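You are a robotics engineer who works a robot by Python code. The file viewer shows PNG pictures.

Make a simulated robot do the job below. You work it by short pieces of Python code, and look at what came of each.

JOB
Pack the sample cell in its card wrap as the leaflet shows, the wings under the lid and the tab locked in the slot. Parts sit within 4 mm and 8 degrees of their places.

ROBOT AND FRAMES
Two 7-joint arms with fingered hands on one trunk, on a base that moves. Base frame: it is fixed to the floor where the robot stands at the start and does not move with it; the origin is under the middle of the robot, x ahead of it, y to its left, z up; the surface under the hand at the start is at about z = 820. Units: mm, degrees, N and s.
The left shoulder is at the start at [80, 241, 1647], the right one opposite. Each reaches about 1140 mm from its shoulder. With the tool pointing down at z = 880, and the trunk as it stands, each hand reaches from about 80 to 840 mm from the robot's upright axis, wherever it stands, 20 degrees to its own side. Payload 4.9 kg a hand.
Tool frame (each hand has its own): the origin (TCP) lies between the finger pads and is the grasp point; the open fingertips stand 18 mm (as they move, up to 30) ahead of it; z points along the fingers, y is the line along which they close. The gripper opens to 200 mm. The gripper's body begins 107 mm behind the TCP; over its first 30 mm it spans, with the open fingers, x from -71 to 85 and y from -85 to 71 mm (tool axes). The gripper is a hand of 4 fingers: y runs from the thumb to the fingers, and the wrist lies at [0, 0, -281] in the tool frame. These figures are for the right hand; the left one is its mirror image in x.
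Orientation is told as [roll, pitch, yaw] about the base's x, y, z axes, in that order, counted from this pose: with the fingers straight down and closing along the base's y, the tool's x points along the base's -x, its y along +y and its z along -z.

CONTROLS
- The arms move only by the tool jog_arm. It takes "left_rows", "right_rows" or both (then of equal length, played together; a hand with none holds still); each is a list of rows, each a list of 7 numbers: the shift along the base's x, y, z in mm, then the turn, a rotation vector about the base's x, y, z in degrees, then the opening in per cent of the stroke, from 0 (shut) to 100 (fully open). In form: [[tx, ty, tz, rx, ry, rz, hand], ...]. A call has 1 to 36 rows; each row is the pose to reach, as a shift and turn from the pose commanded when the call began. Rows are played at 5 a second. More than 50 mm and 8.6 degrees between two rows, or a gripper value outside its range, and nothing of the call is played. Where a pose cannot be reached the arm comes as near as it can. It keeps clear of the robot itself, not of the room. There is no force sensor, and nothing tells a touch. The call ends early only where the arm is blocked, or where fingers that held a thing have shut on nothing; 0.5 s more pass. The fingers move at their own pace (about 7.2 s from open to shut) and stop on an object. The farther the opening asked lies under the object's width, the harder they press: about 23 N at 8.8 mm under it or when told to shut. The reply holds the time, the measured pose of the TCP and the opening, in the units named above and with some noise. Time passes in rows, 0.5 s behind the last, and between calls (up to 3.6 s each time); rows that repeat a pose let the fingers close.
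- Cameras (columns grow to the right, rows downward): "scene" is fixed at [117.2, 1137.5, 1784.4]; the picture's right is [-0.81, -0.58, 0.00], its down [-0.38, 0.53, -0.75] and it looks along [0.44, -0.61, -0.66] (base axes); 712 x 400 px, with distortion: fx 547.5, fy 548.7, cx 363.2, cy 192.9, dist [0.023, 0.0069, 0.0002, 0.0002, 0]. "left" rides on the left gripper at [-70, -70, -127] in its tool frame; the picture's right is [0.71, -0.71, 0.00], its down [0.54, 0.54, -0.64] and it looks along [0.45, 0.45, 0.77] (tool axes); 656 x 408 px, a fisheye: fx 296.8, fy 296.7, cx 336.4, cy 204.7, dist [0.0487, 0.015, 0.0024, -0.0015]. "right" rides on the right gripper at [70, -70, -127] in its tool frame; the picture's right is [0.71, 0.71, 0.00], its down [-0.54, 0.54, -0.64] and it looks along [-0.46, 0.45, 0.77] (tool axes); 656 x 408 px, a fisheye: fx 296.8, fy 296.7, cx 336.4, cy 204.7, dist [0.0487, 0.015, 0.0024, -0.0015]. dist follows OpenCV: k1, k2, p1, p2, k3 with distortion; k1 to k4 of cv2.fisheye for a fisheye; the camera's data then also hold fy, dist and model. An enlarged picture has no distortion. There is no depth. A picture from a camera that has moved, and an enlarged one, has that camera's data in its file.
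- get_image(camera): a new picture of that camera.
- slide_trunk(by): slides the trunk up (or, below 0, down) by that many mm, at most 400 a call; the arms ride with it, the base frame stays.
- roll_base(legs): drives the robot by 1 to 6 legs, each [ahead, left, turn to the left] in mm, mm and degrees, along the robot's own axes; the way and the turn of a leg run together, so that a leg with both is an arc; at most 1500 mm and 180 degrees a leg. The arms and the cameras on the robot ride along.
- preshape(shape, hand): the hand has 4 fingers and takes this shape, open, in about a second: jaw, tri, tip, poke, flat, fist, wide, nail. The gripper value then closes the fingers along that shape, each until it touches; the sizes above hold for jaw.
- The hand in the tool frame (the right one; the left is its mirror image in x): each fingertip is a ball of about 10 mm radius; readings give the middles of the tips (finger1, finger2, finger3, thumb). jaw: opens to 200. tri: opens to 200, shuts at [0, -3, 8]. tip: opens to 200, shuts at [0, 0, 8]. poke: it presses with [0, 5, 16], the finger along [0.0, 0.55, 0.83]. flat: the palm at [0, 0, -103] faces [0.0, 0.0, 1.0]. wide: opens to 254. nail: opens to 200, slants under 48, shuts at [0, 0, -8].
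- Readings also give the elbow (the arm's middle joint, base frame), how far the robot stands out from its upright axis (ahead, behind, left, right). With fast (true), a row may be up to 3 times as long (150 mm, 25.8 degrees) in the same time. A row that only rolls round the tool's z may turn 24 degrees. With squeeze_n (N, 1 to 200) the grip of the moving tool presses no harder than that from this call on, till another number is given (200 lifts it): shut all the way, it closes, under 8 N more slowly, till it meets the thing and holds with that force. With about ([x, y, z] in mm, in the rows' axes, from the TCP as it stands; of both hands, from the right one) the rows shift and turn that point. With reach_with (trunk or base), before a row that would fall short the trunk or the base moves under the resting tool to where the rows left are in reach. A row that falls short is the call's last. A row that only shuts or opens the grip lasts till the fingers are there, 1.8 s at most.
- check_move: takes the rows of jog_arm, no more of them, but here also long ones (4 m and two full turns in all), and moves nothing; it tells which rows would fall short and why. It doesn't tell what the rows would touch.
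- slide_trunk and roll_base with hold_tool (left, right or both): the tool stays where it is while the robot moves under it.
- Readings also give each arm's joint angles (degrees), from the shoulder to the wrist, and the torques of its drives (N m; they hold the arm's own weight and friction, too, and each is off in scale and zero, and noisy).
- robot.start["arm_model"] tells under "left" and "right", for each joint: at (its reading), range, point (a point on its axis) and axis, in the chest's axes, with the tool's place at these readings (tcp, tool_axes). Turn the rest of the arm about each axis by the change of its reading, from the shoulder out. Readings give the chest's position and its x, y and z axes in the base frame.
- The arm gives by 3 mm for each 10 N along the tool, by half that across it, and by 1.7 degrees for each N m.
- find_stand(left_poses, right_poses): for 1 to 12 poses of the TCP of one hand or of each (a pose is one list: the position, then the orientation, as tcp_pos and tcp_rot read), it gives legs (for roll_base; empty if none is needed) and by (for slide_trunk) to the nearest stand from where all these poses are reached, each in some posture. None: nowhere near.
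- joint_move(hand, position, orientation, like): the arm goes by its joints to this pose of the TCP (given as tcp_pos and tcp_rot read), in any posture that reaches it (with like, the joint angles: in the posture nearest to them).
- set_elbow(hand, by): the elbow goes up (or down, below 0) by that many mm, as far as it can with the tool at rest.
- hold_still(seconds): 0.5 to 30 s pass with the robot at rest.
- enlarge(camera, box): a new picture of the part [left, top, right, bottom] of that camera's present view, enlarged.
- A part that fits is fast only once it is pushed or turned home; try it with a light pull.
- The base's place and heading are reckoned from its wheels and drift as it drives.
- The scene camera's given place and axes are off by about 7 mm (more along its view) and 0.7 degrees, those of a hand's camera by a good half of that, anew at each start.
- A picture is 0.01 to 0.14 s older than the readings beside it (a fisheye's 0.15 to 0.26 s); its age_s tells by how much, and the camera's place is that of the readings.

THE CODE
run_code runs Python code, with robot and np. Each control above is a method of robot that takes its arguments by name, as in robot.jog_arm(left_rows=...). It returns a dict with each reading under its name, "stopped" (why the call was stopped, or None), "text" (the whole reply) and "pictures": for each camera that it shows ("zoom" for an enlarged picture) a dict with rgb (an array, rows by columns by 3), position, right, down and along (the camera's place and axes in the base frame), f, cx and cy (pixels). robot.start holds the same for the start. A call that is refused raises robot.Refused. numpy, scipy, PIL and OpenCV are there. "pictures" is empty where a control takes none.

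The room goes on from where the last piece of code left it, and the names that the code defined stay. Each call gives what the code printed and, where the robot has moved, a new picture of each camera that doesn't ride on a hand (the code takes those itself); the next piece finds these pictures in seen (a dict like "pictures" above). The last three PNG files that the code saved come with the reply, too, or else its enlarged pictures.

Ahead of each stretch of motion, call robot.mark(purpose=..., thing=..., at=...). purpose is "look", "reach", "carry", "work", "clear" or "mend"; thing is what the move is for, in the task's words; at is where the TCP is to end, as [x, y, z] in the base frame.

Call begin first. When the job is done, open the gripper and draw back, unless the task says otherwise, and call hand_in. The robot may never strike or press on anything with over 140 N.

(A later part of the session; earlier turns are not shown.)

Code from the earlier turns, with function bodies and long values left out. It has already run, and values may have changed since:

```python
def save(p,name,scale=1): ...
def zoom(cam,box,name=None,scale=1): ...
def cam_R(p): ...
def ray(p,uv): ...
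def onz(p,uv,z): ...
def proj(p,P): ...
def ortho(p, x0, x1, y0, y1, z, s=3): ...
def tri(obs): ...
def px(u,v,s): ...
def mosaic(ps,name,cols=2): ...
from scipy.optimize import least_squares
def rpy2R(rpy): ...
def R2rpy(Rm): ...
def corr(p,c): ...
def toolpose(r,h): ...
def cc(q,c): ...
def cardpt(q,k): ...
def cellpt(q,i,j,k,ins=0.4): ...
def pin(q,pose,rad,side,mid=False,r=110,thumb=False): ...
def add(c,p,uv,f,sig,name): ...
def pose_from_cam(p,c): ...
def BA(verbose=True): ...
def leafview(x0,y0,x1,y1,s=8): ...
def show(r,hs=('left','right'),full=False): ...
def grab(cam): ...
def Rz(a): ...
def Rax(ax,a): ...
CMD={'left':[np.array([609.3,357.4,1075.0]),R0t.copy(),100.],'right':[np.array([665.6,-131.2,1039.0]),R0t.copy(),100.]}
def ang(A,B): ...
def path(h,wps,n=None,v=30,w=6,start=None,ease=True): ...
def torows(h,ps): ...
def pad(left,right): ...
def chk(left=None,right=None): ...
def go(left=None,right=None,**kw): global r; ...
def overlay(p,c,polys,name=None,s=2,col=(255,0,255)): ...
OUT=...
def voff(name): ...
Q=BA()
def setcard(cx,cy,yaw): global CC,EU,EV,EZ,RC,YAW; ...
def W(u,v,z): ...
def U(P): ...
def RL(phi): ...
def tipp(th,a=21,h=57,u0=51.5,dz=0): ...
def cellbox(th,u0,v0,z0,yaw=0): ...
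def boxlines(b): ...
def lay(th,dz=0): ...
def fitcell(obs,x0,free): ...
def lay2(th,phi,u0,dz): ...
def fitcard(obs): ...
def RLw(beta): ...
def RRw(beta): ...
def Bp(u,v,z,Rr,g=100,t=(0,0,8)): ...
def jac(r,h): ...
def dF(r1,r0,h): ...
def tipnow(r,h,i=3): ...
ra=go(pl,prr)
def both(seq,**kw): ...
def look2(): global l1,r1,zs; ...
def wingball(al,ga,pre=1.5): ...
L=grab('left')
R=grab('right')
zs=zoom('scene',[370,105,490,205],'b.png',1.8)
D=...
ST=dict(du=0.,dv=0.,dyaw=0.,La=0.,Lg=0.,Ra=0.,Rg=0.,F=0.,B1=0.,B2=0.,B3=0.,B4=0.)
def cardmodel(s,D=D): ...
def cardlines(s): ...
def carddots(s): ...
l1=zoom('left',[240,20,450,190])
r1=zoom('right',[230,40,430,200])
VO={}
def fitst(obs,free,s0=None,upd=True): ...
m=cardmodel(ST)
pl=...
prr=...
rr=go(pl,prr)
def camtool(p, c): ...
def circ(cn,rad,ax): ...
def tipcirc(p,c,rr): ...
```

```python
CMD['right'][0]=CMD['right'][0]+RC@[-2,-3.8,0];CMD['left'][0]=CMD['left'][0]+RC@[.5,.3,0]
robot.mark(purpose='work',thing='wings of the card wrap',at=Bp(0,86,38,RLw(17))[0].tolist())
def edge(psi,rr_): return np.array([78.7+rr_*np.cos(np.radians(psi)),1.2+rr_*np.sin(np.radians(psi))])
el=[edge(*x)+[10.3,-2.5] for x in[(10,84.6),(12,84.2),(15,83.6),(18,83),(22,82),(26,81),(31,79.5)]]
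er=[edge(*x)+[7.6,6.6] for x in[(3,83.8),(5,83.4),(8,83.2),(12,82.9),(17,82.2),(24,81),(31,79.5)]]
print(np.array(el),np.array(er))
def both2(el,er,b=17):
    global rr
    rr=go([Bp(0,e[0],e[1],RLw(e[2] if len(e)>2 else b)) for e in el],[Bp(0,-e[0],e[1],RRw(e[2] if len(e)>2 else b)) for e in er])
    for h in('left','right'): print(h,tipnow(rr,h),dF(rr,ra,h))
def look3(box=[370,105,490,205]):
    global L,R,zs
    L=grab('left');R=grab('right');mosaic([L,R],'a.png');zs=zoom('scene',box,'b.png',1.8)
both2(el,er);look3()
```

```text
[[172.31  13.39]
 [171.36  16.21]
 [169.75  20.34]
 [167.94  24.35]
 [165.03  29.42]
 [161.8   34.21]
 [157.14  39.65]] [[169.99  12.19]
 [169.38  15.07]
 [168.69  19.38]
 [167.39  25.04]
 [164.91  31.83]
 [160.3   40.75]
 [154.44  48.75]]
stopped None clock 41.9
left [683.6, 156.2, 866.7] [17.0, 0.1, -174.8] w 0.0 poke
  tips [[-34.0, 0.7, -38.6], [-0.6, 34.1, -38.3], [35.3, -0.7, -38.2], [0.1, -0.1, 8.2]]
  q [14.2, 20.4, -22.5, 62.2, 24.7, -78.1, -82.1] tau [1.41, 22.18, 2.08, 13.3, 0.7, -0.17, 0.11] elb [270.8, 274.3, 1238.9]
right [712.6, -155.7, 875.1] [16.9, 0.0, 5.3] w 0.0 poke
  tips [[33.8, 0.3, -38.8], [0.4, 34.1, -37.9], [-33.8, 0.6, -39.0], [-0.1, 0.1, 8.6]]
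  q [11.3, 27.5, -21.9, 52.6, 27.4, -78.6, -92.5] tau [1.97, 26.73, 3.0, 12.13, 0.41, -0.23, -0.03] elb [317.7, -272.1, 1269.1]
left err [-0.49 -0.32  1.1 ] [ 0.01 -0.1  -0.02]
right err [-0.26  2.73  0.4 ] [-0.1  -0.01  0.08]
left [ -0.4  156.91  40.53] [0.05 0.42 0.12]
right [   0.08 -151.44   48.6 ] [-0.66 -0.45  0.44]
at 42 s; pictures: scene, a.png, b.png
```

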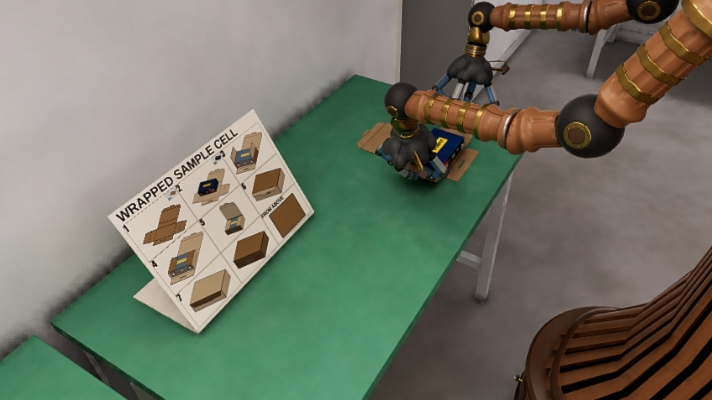

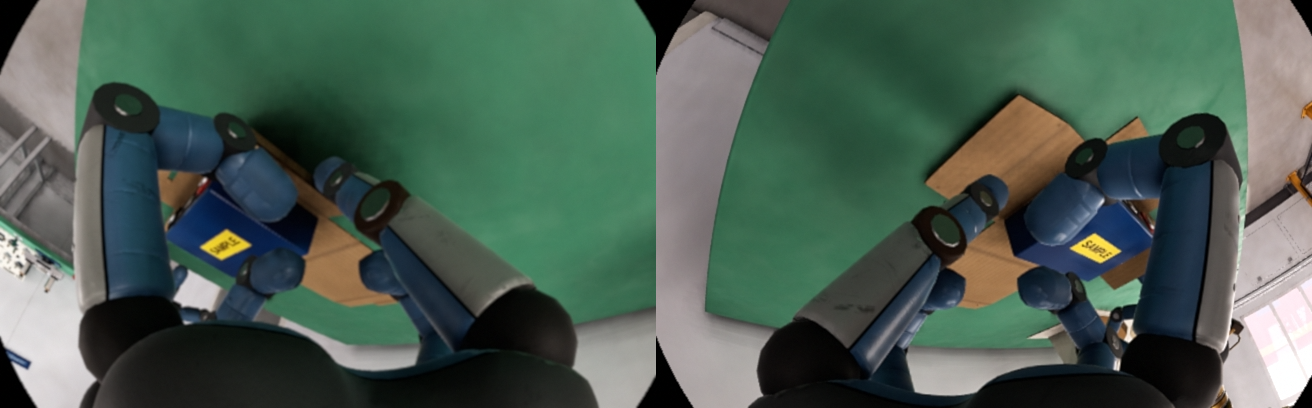

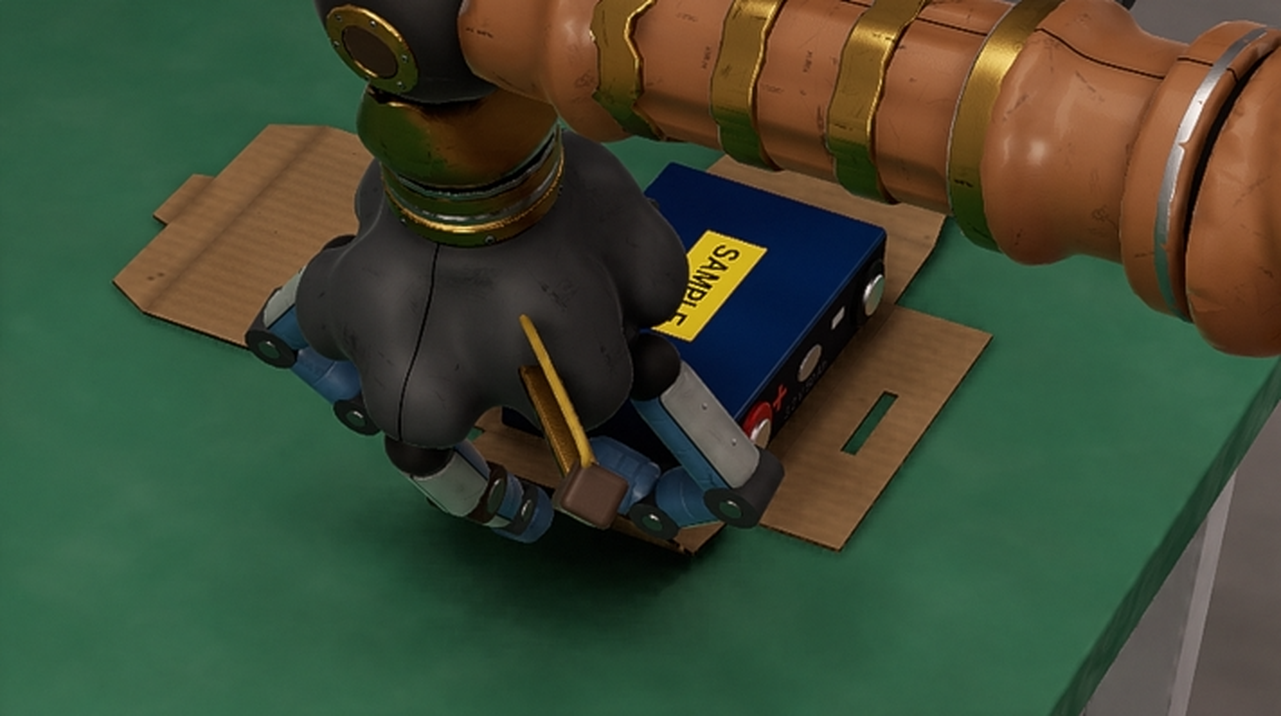

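```python
robot.mark(purpose='mend',thing='right wing of the card wrap',at=Bp(0,-148,44,RRw(17))[0].tolist())
prr=path('right',[Bp(0,-175,28,RRw(17)),Bp(0,-178,12.3,RRw(17))],n=5)+[Bp(0,-v,z,RRw(17)) for v,z in[(174,10.8),(170,10.3),(167,10.3),(164.5,11),(162.5,12),(162,15),(161.5,19)]]
rr=go(None,prr);print(tipnow(rr,'right'),dF(rr,ra,'right'))
r1=zoom('right',[230,40,490,300]);overlay(r1,'R',[[cardpt(Q,k)] for k in OUT],'a.png',1);
```

```text
stopped None clock 44.8
right [713.7, -162.9, 844.0] [16.8, 0.0, 5.3] w 0.0 poke
  tips [[33.8, 0.3, -38.8], [0.4, 34.1, -37.9], [-33.8, 0.6, -39.0], [0.8, -5.8, 11.5]]
  q [10.2, 29.8, -21.3, 44.5, 28.4, -73.3, -95.2] tau [0.0, 26.81, 1.93, 11.35, 1.32, -0.4, -0.2] elb [332.5, -271.7, 1276.3]
right err [ 0.19  2.56 -0.95] [-0.2  -0.02  0.08]
[  -0.37 -163.54   13.01] [-0.4  -3.74  0.47]
at 45 s; pictures: scene, a.png
```

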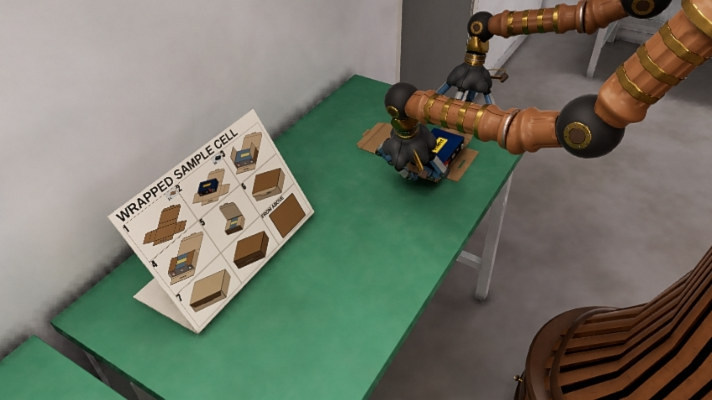

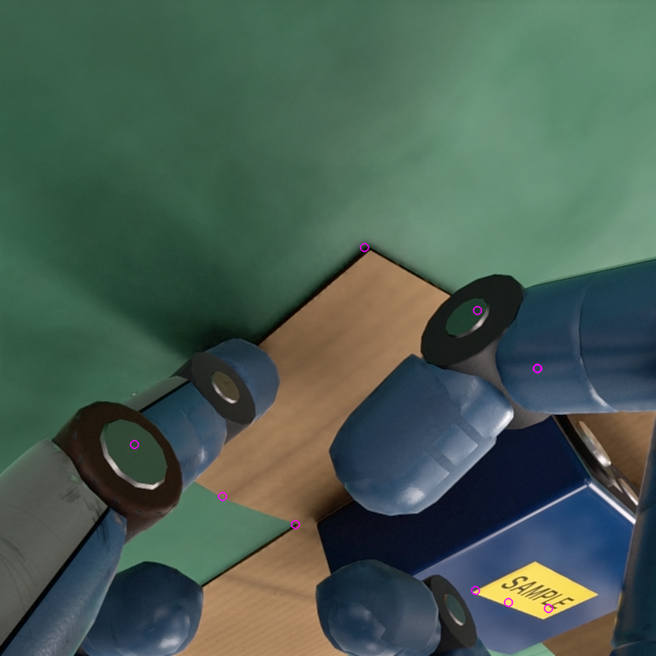

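```python
rr=go(None,[Bp(0,-v,z,RRw(17)) for v,z in[(161.3,22),(161,25),(160,29),(158.5,33),(156.5,37),(154,41),(151,45),(147,49)]]);print(tipnow(rr,'right'),dF(rr,ra,'right'))
r1=zoom('right',[230,40,490,300]);overlay(r1,'R',[[cardpt(Q,k)] for k in OUT],'a.png',1);
```

```text
stopped None clock 46.9
right [713.2, -148.9, 874.8] [16.8, 0.0, 5.2] w 0.0 poke
  tips [[33.8, 0.3, -38.8], [0.4, 34.1, -37.9], [-33.8, 0.6, -39.0], [0.3, 0.2, 7.8]]
  q [10.6, 27.6, -21.7, 52.8, 27.1, -78.6, -91.8] tau [-1.19, 24.91, 1.51, 11.55, 1.74, 0.1, -0.11] elb [321.7, -270.8, 1266.6]
right err [ 1.01  2.12 -0.15] [-0.2  -0.02 -0.02]
[   0.9  -144.87   49.09] [-1.94 -5.96  3.42]
at 47 s; pictures: scene, a.png
```

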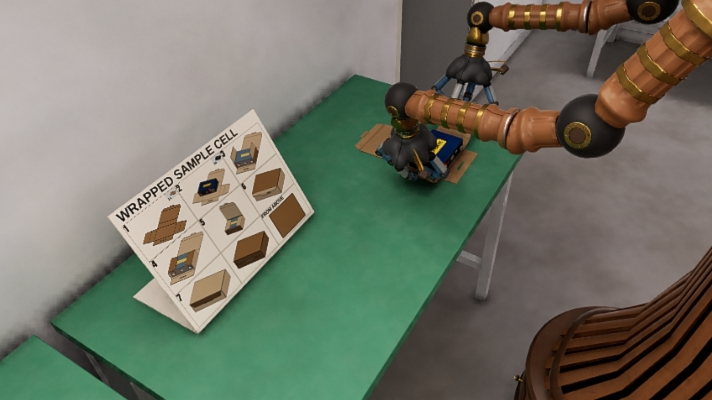

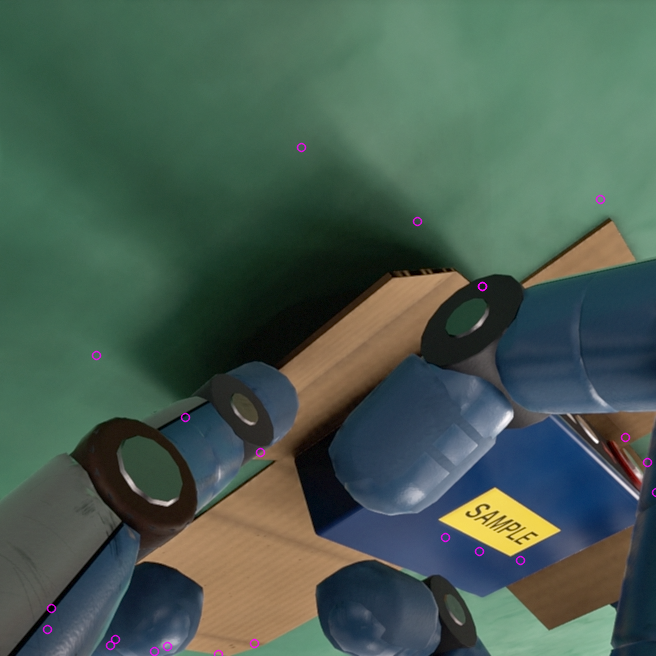

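```python
def look4(bl=[130,60,450,330],br=[230,60,550,330],bs=[350,105,490,205],lines=False):
    global l1,r1,zs
    f=cardlines if lines else carddots
    l1=zoom('left',bl);r1=zoom('right',br);zs=zoom('scene',bs)
    overlay(l1,'L',f(ST),'a.png',1.5);overlay(r1,'R',f(ST),'b.png',1.5);overlay(zs,'S',f(ST),'c.png',1.8)
ST.update(dv=7,La=15,Lg=45,Ra=28,Rg=5)
look4()
```

```text
at 47 s; pictures: a.png, b.png, c.png
```

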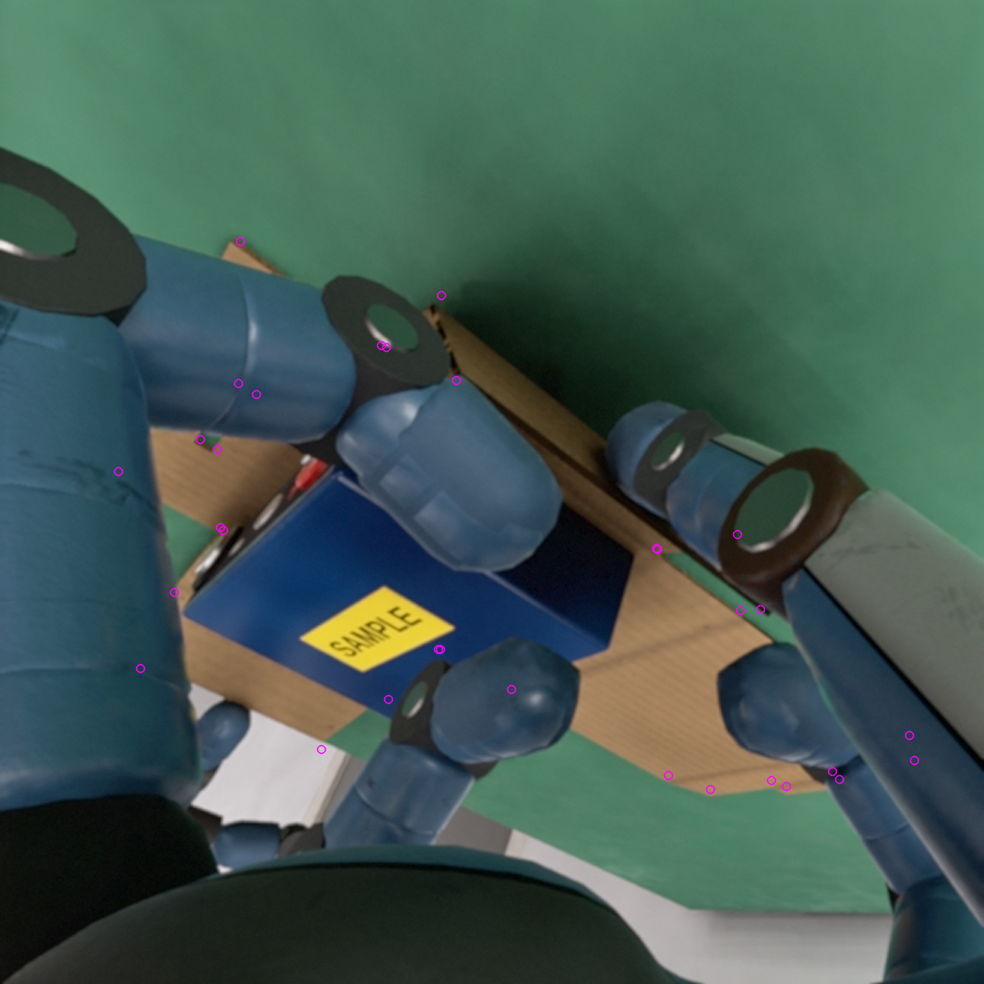

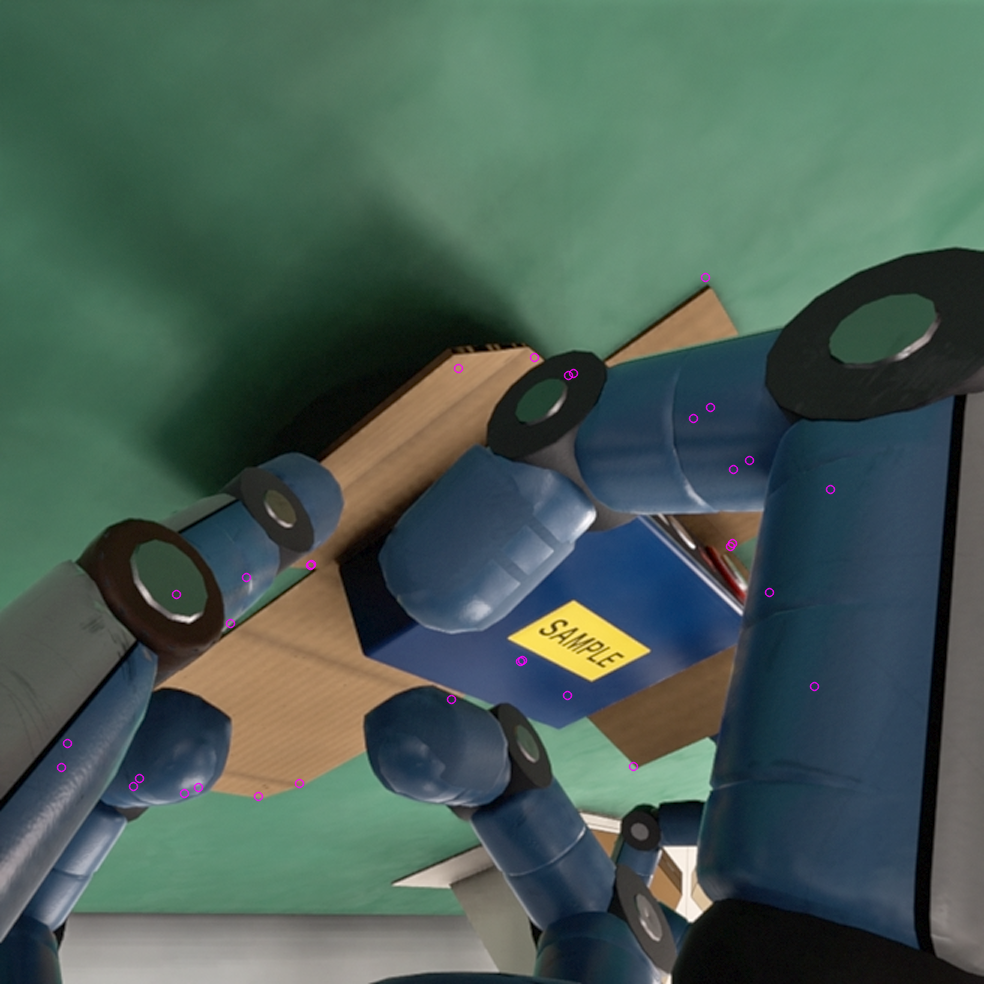

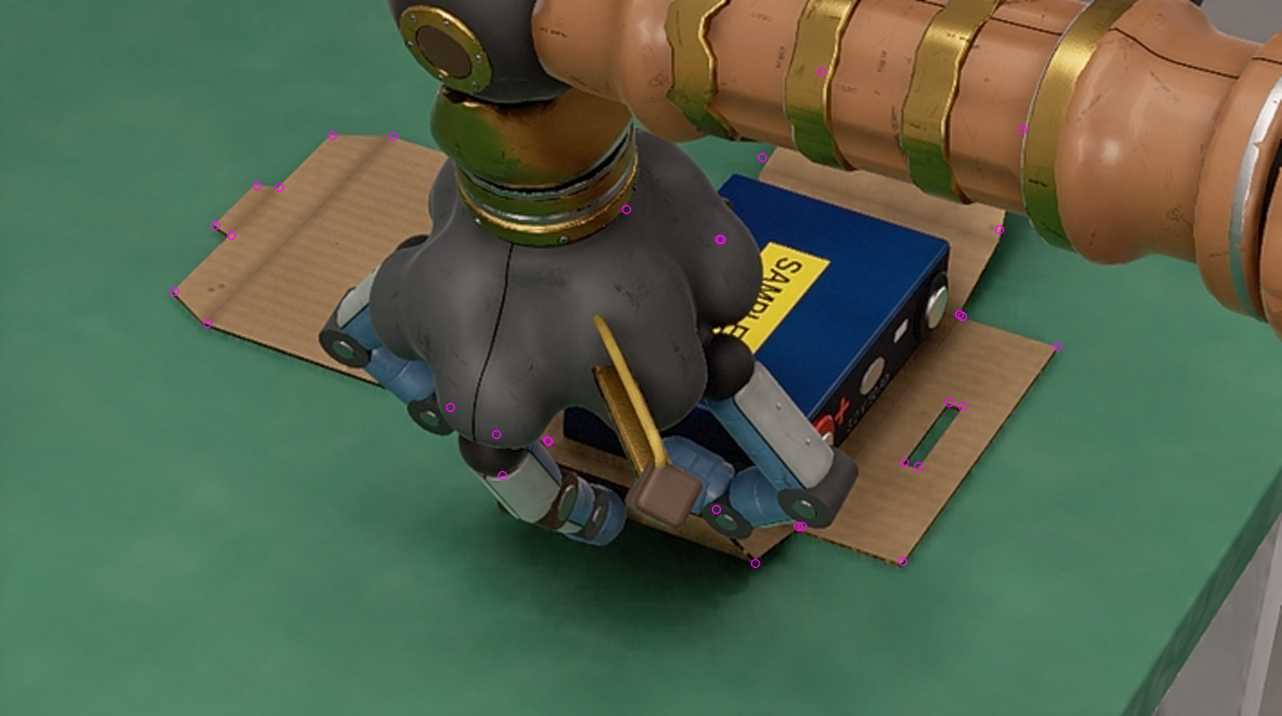

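```python
fitst([(zs,'S',1.8,{'lipL':(173,292),'lipR':(332,136),'fL':(901,563),'fR':(1056,347),'Lc_f':(755,561)}),(r1,'R',1.5,{'Rw_f':(452,351),'Rc_f':(528,346),'fR':(710,288),'lipL':(261,797),'Lw_b':(635,765)}),(l1,'L',1.5,{'fL':(234,240),'Lc_f':(432,309),'Rw_b':(329,739),'lipR':(713,795),'Lw_b':(766,613)})],['du','dv','dyaw','La','Lg','Ra','Rg'])
def recentre():
    c=W(ST['du'],ST['dv'],0);setcard(c[0],c[1],YAW+ST['dyaw']);Q.update(cx=c[0],cy=c[1],cyaw=YAW);ST.update(du=0,dv=0,dyaw=0)
recentre()
er=[edge(*x)+[1.5,11.5] for x in[(31,83),(36,83.5),(41,83.8)]]
prr=[Bp(0,-v,z,RRw(17)) for v,z in er]
prr+=path('right',[Bp(0,-158,68,RRw(17)),Bp(0,-175,52,RRw(17)),Bp(0,-177,36,RRw(17))],start=prr[-1],n=6)
rr=go(None,prr);ST.update(Ra=28,Rg=-2);look4()
```

```text
{'du': -0.08, 'dv': 8.76, 'dyaw': 0.0, 'La': 17.47, 'Lg': 38.58, 'Ra': 18.59, 'Rg': 12.66} res [-0.3  0.5 -0.4  0.   0.2 -0.2  0.1  0.   0.1 -0.  -1.1 -0.5 -0.6 -0.2 -0.6 -0.5  1.  -0.3  1.   1.3  0.8  1.1  1.1 -1.2 -2.   0.8 -1.  -1.4  1.   0.4] voff [ 0.1  0.4 -0.2 -0.5  0.3 -2.4 -0.3 -2.8  0.3]
stopped None clock 49.2
right [713.5, -168.3, 862.0] [17.1, 0.1, 5.4] w 0.0 poke
  tips [[33.8, 0.3, -38.8], [0.4, 34.1, -37.9], [-33.8, 0.6, -39.0], [0.3, 0.2, 7.8]]
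  q [11.5, 28.6, -21.1, 49.0, 27.7, -76.7, -94.8] tau [2.05, 26.85, 2.66, 12.88, 0.25, -0.17, -0.12] elb [327.6, -276.9, 1274.2]
right err [-0.54  3.88  0.05] [0.09 0.11 0.18]
at 49 s; pictures: scene, a.png, b.png, c.png
```

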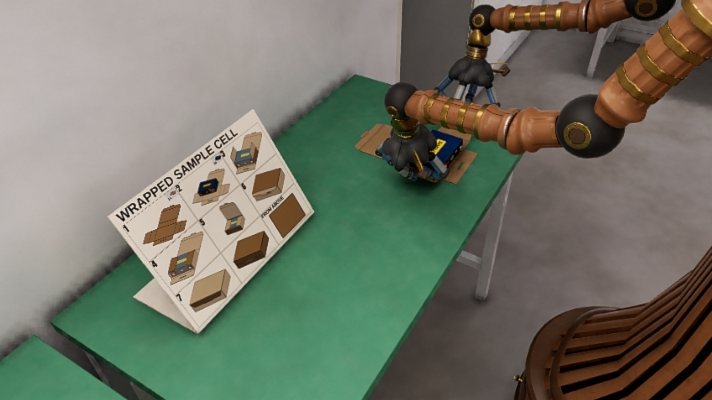

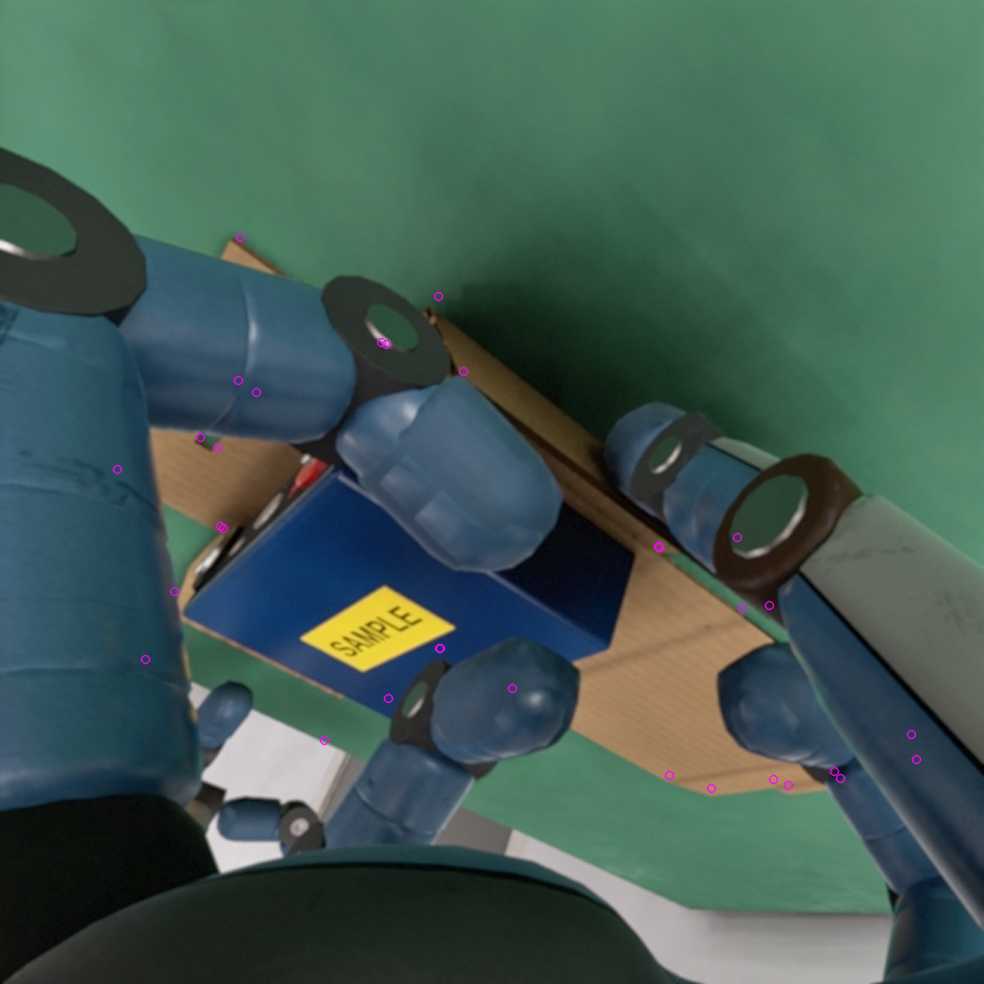

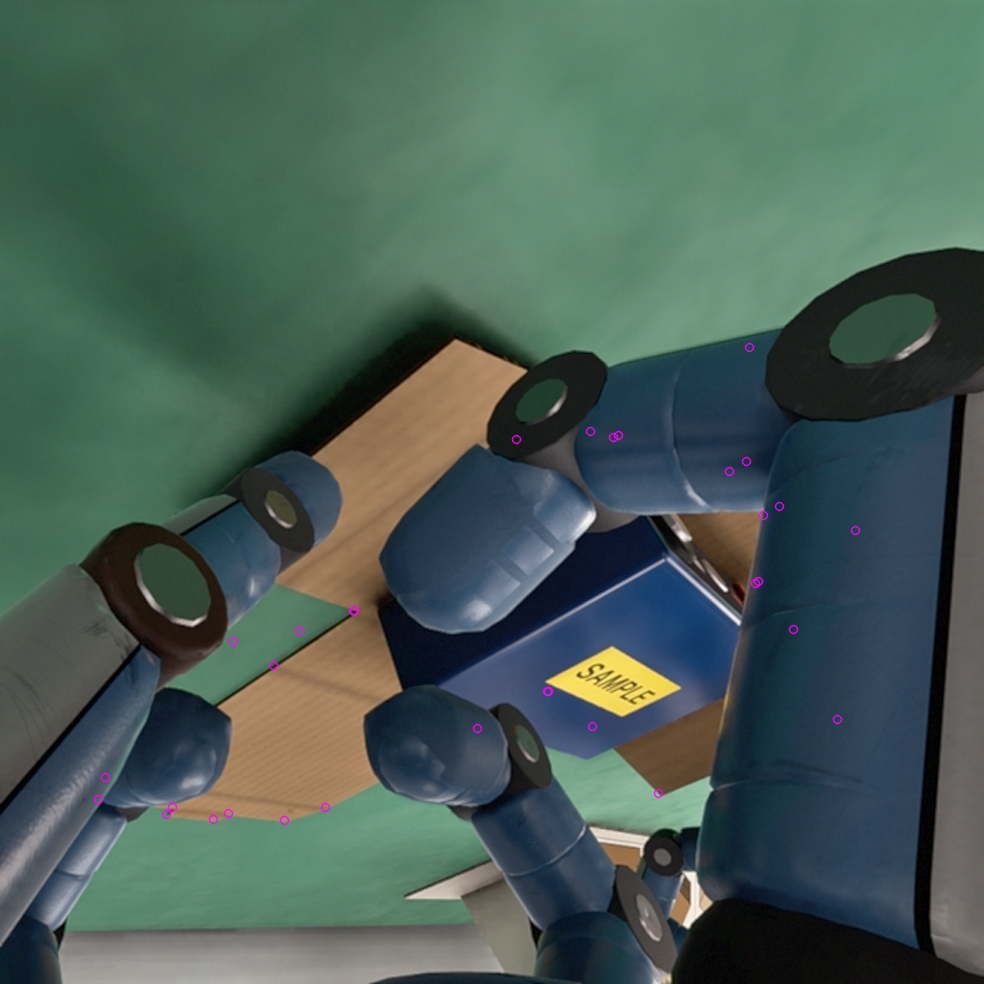

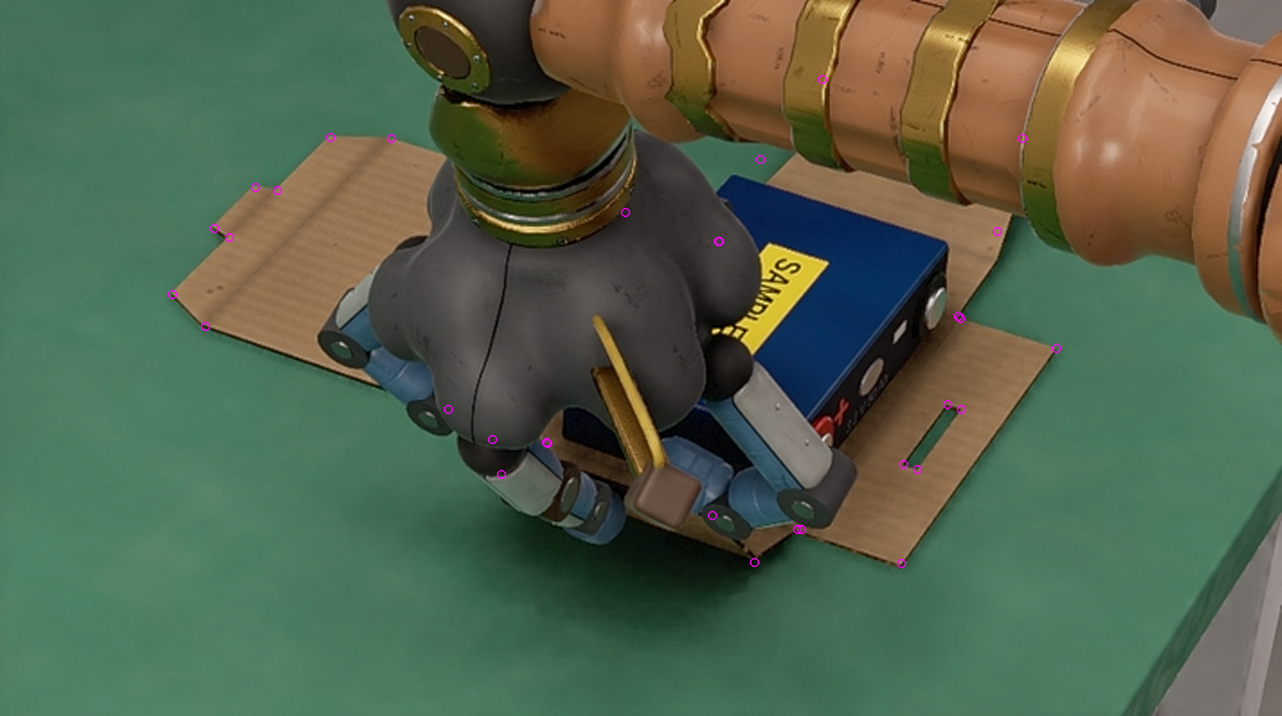

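```python
ST.update(Ra=6,Rg=0)
fitst([(zs,'S',1.8,{'lipL':(172,294),'lipR':(331,137),'fL':(901,564),'fR':(1056,348),'Lc_f':(755,562)}),(r1,'R',1.5,{'Rw_f':(456,338),'Rc_b':(278,585),'bRb':(358,612),'lipL':(286,821),'Lw_b':(659,793)})],['du','dv','dyaw','La','Lg','Ra','Rg'],upd=False)
fitst([(zs,'S',1.8,{'lipL':(172,294),'lipR':(331,137),'fL':(901,564),'fR':(1056,348),'Lc_f':(755,562)}),(r1,'R',1.5,{'Rw_f':(456,338),'bRb':(358,612),'lipL':(286,821),'Lw_b':(659,793)})],['du','dv','dyaw','La','Lg','Ra'])
m=cardmodel(ST);print([U(m[k]) for k in('Lw_f','Lc_f','Rw_f','Rc_f')])
zs=zoom('scene',[425,115,485,160]);overlay(zs,'S',cardlines(ST),'a.png',1.8)
zs2=zoom('scene',[440,105,500,150]);
```

```text
{'du': -0.29, 'dv': 0.18, 'dyaw': -0.01, 'La': 17.31, 'Lg': 36.61, 'Ra': 2.95, 'Rg': 8.0} res [ 0.   0.  -0.  -0.   0.  -0.1  0.1  0.  -0.1  0.1 -0.3  0.2  0.9 -0.3 -0.6 -0.1 -0.3  0.   0.3  0. ] voff [-0.   0.1 -0.1  0.  -0.  -0.   0.1 -0.3 -0.8]
{'du': -0.35, 'dv': 0.48, 'dyaw': -0.06, 'La': 17.45, 'Lg': 36.44, 'Ra': 6.86} res [ 0.  -0.   0.1 -0.  -0.1 -0.   0.1  0.2 -0.2  0.1 -0.2  0.1 -0.2 -0.1 -0.1 -0.1  0.3 -0. ] voff [-0.   0.1 -0.2 -0.   0.  -0.   0.  -0.9 -0.6]
[array([-45.6 , 145.43,  49.33]), array([-53.83, 118.92,  12.97]), array([ -45.92, -164.15,   10.84]), array([ -54.08, -119.47,    5.47])]
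at 49 s; pictures: a.png
```

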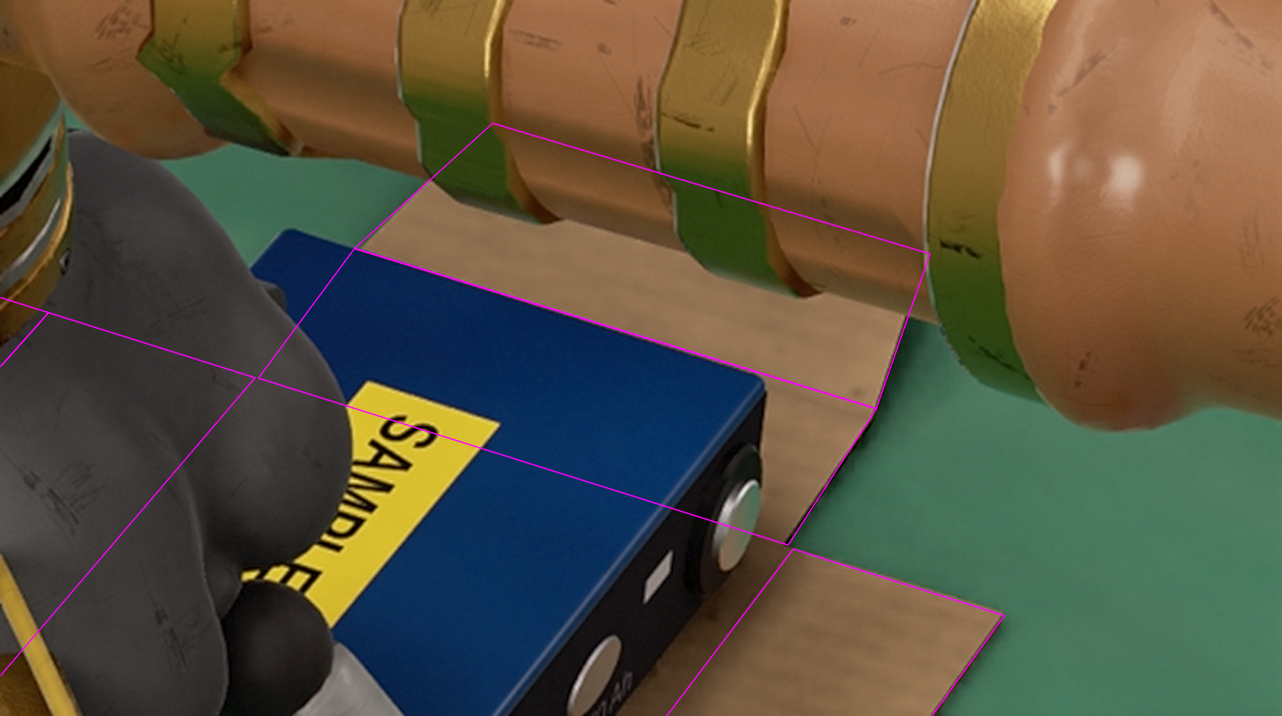

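```python
recentre()
robot.mark(purpose='work',thing='wings of the card wrap',at=Bp(0,-55,55,RRw(30))[0].tolist())
er=[edge(*x)+[10.2,1.2] for x in[(6.5,86.5),(6.6,84.5),(9,83.8),(12,83.4),(16,82.8),(21,82),(26,81),(31,79.5)]]
prr=[Bp(0,-180,26,RRw(17)),Bp(0,-181,16,RRw(17)),Bp(0,-178.5,12.2,RRw(17))]+[Bp(0,-v,z,RRw(17)) for v,z in er]
rr=go(None,prr);print(tipnow(rr,'right'),dF(rr,ra,'right'),tipnow(rr,'left'),dF(rr,ra,'left'));look3()
```

```text
stopped None clock 51.9
right [710.6, -146.6, 869.8] [16.8, 0.0, 5.2] w 0.0 poke
  tips [[33.8, 0.3, -38.8], [0.4, 34.1, -37.9], [-33.8, 0.6, -39.0], [0.1, 0.8, 7.3]]
  q [10.3, 27.6, -21.3, 51.7, 27.2, -77.8, -92.3] tau [0.59, 27.63, 2.29, 11.01, 0.72, -0.1, -0.19] elb [321.8, -267.4, 1269.8]
right err [-1.07  5.28  0.5 ] [-0.2  -0.02  0.04]
[  -0.69 -151.16   44.74] [-1.37 -2.13  1.46] [ -0.6  148.45  40.28] [ 0.19  1.36 -0.5 ]
at 52 s; pictures: scene, a.png, b.png
```

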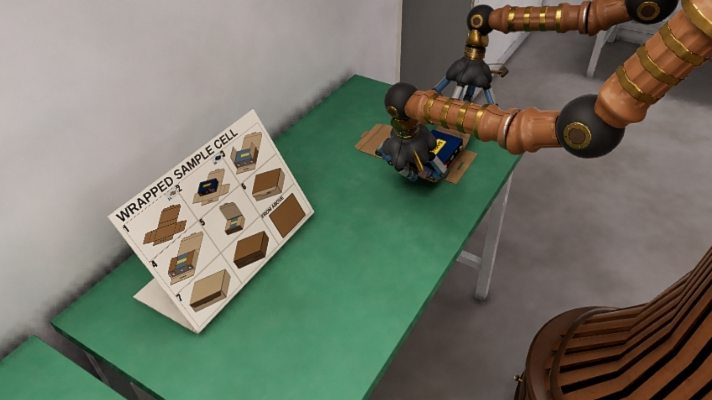

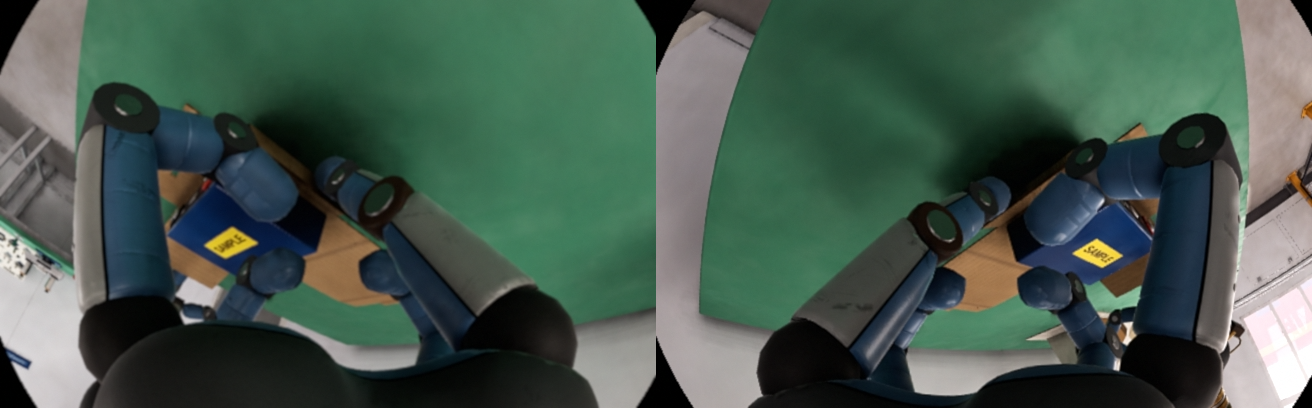

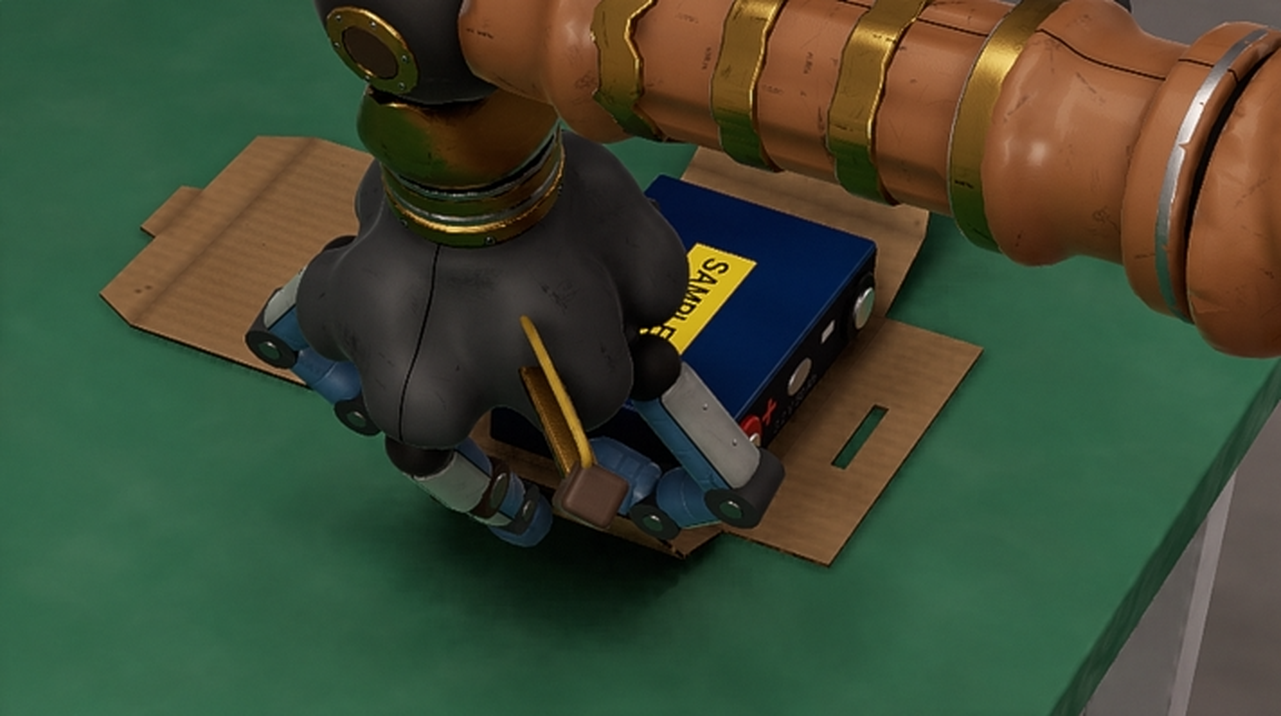

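```python
def onwing(al,ga,s,off=11.2):
    a=np.radians(al);g=np.radians(al+ga)
    return np.array([78.7+41.6*np.cos(a)+s*np.cos(g)+off*np.sin(g),1.2+41.6*np.sin(a)+s*np.sin(g)-off*np.cos(g)])
key=[(22,52,40,18),(30,59,36,20),(39,66,33,22),(48,73,30,24),(57,80,27,27),(66,86,24,30),(74,91,22,32),(81,94,20,34),(87,95,18,36),(92,91,17,37),(97,87,17,37)]
seq=[np.r_[onwing(*k[:3]),k[3]] for k in key];print(np.array(seq))
chk([Bp(0,e[0],e[1],RLw(e[2])) for e in seq],[Bp(0,-e[0],e[1],RRw(e[2])) for e in seq])
```

```text
[[139.06  52.15  18.  ]
 [126.55  57.8   20.  ]
 [113.31  62.15  22.  ]
 [100.68  63.6   24.  ]
 [ 89.25  62.69  27.  ]
 [ 79.69  60.36  30.  ]
 [ 71.81  57.7   32.  ]
 [ 66.26  55.19  34.  ]
 [ 62.5   53.31  36.  ]
 [ 59.69  53.07  37.  ]
 [ 55.89  52.48  37.  ]]
11 every row is in reach
left fingertips at the last pose, as now bent (base frame): [[655.0, 88.0, 908.0], [691.0, 63.0, 928.0], [724.0, 93.0, 907.0], [691.0, 63.0, 869.0]]
right fingertips at the last pose, as now bent (base frame): [[670.0, -77.0, 909.0], [702.0, -46.0, 928.0], [738.0, -71.0, 909.0], [702.0, -45.0, 873.0]]
at 52 s; pictures: scene
```

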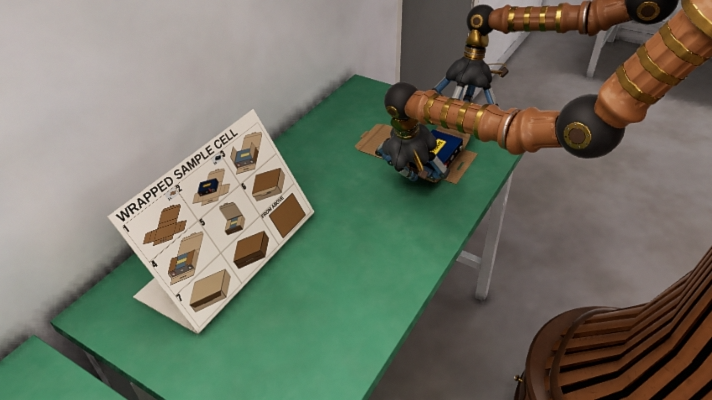

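```python
both2([[145,46,17]]+seq[:7],[[149,48,17]]+seq[:7]);ST.update(La=80,Lg=82,Ra=80,Rg=82);look4()
```

```text
stopped None clock 54.1
left [690.0, 83.8, 883.5] [31.9, -0.1, -174.7] w 0.0 poke
  tips [[-34.0, 0.7, -38.6], [-0.6, 34.1, -38.3], [35.3, -0.7, -38.2], [-0.5, 0.7, 8.3]]
  q [11.1, 21.1, -19.3, 58.9, 39.5, -74.9, -86.8] tau [0.22, 20.77, 1.09, 12.37, 1.19, -0.13, 0.14] elb [277.0, 268.4, 1243.1]
right [704.0, -68.0, 885.0] [31.8, 0.0, 5.1] w 0.0 poke
  tips [[33.8, 0.3, -38.8], [0.4, 34.1, -37.9], [-33.8, 0.6, -39.0], [0.3, -0.3, 8.0]]
  q [6.1, 28.3, -17.0, 47.8, 41.0, -76.3, -96.7] tau [-1.57, 25.51, 1.54, 11.3, 1.51, 0.04, -0.05] elb [325.2, -253.3, 1271.7]
left err [-0.49  1.19  0.71] [0.09 0.11 0.14]
right err [-0.17  0.88  2.21] [-0.2  -0.02 -0.06]
left [-0.88 72.3  58.52] [0.1  3.06 1.88]
right [ -0.39 -71.2   59.74] [-2.06 -6.52  3.16]
at 54 s; pictures: scene, a.png, b.png, c.png
```

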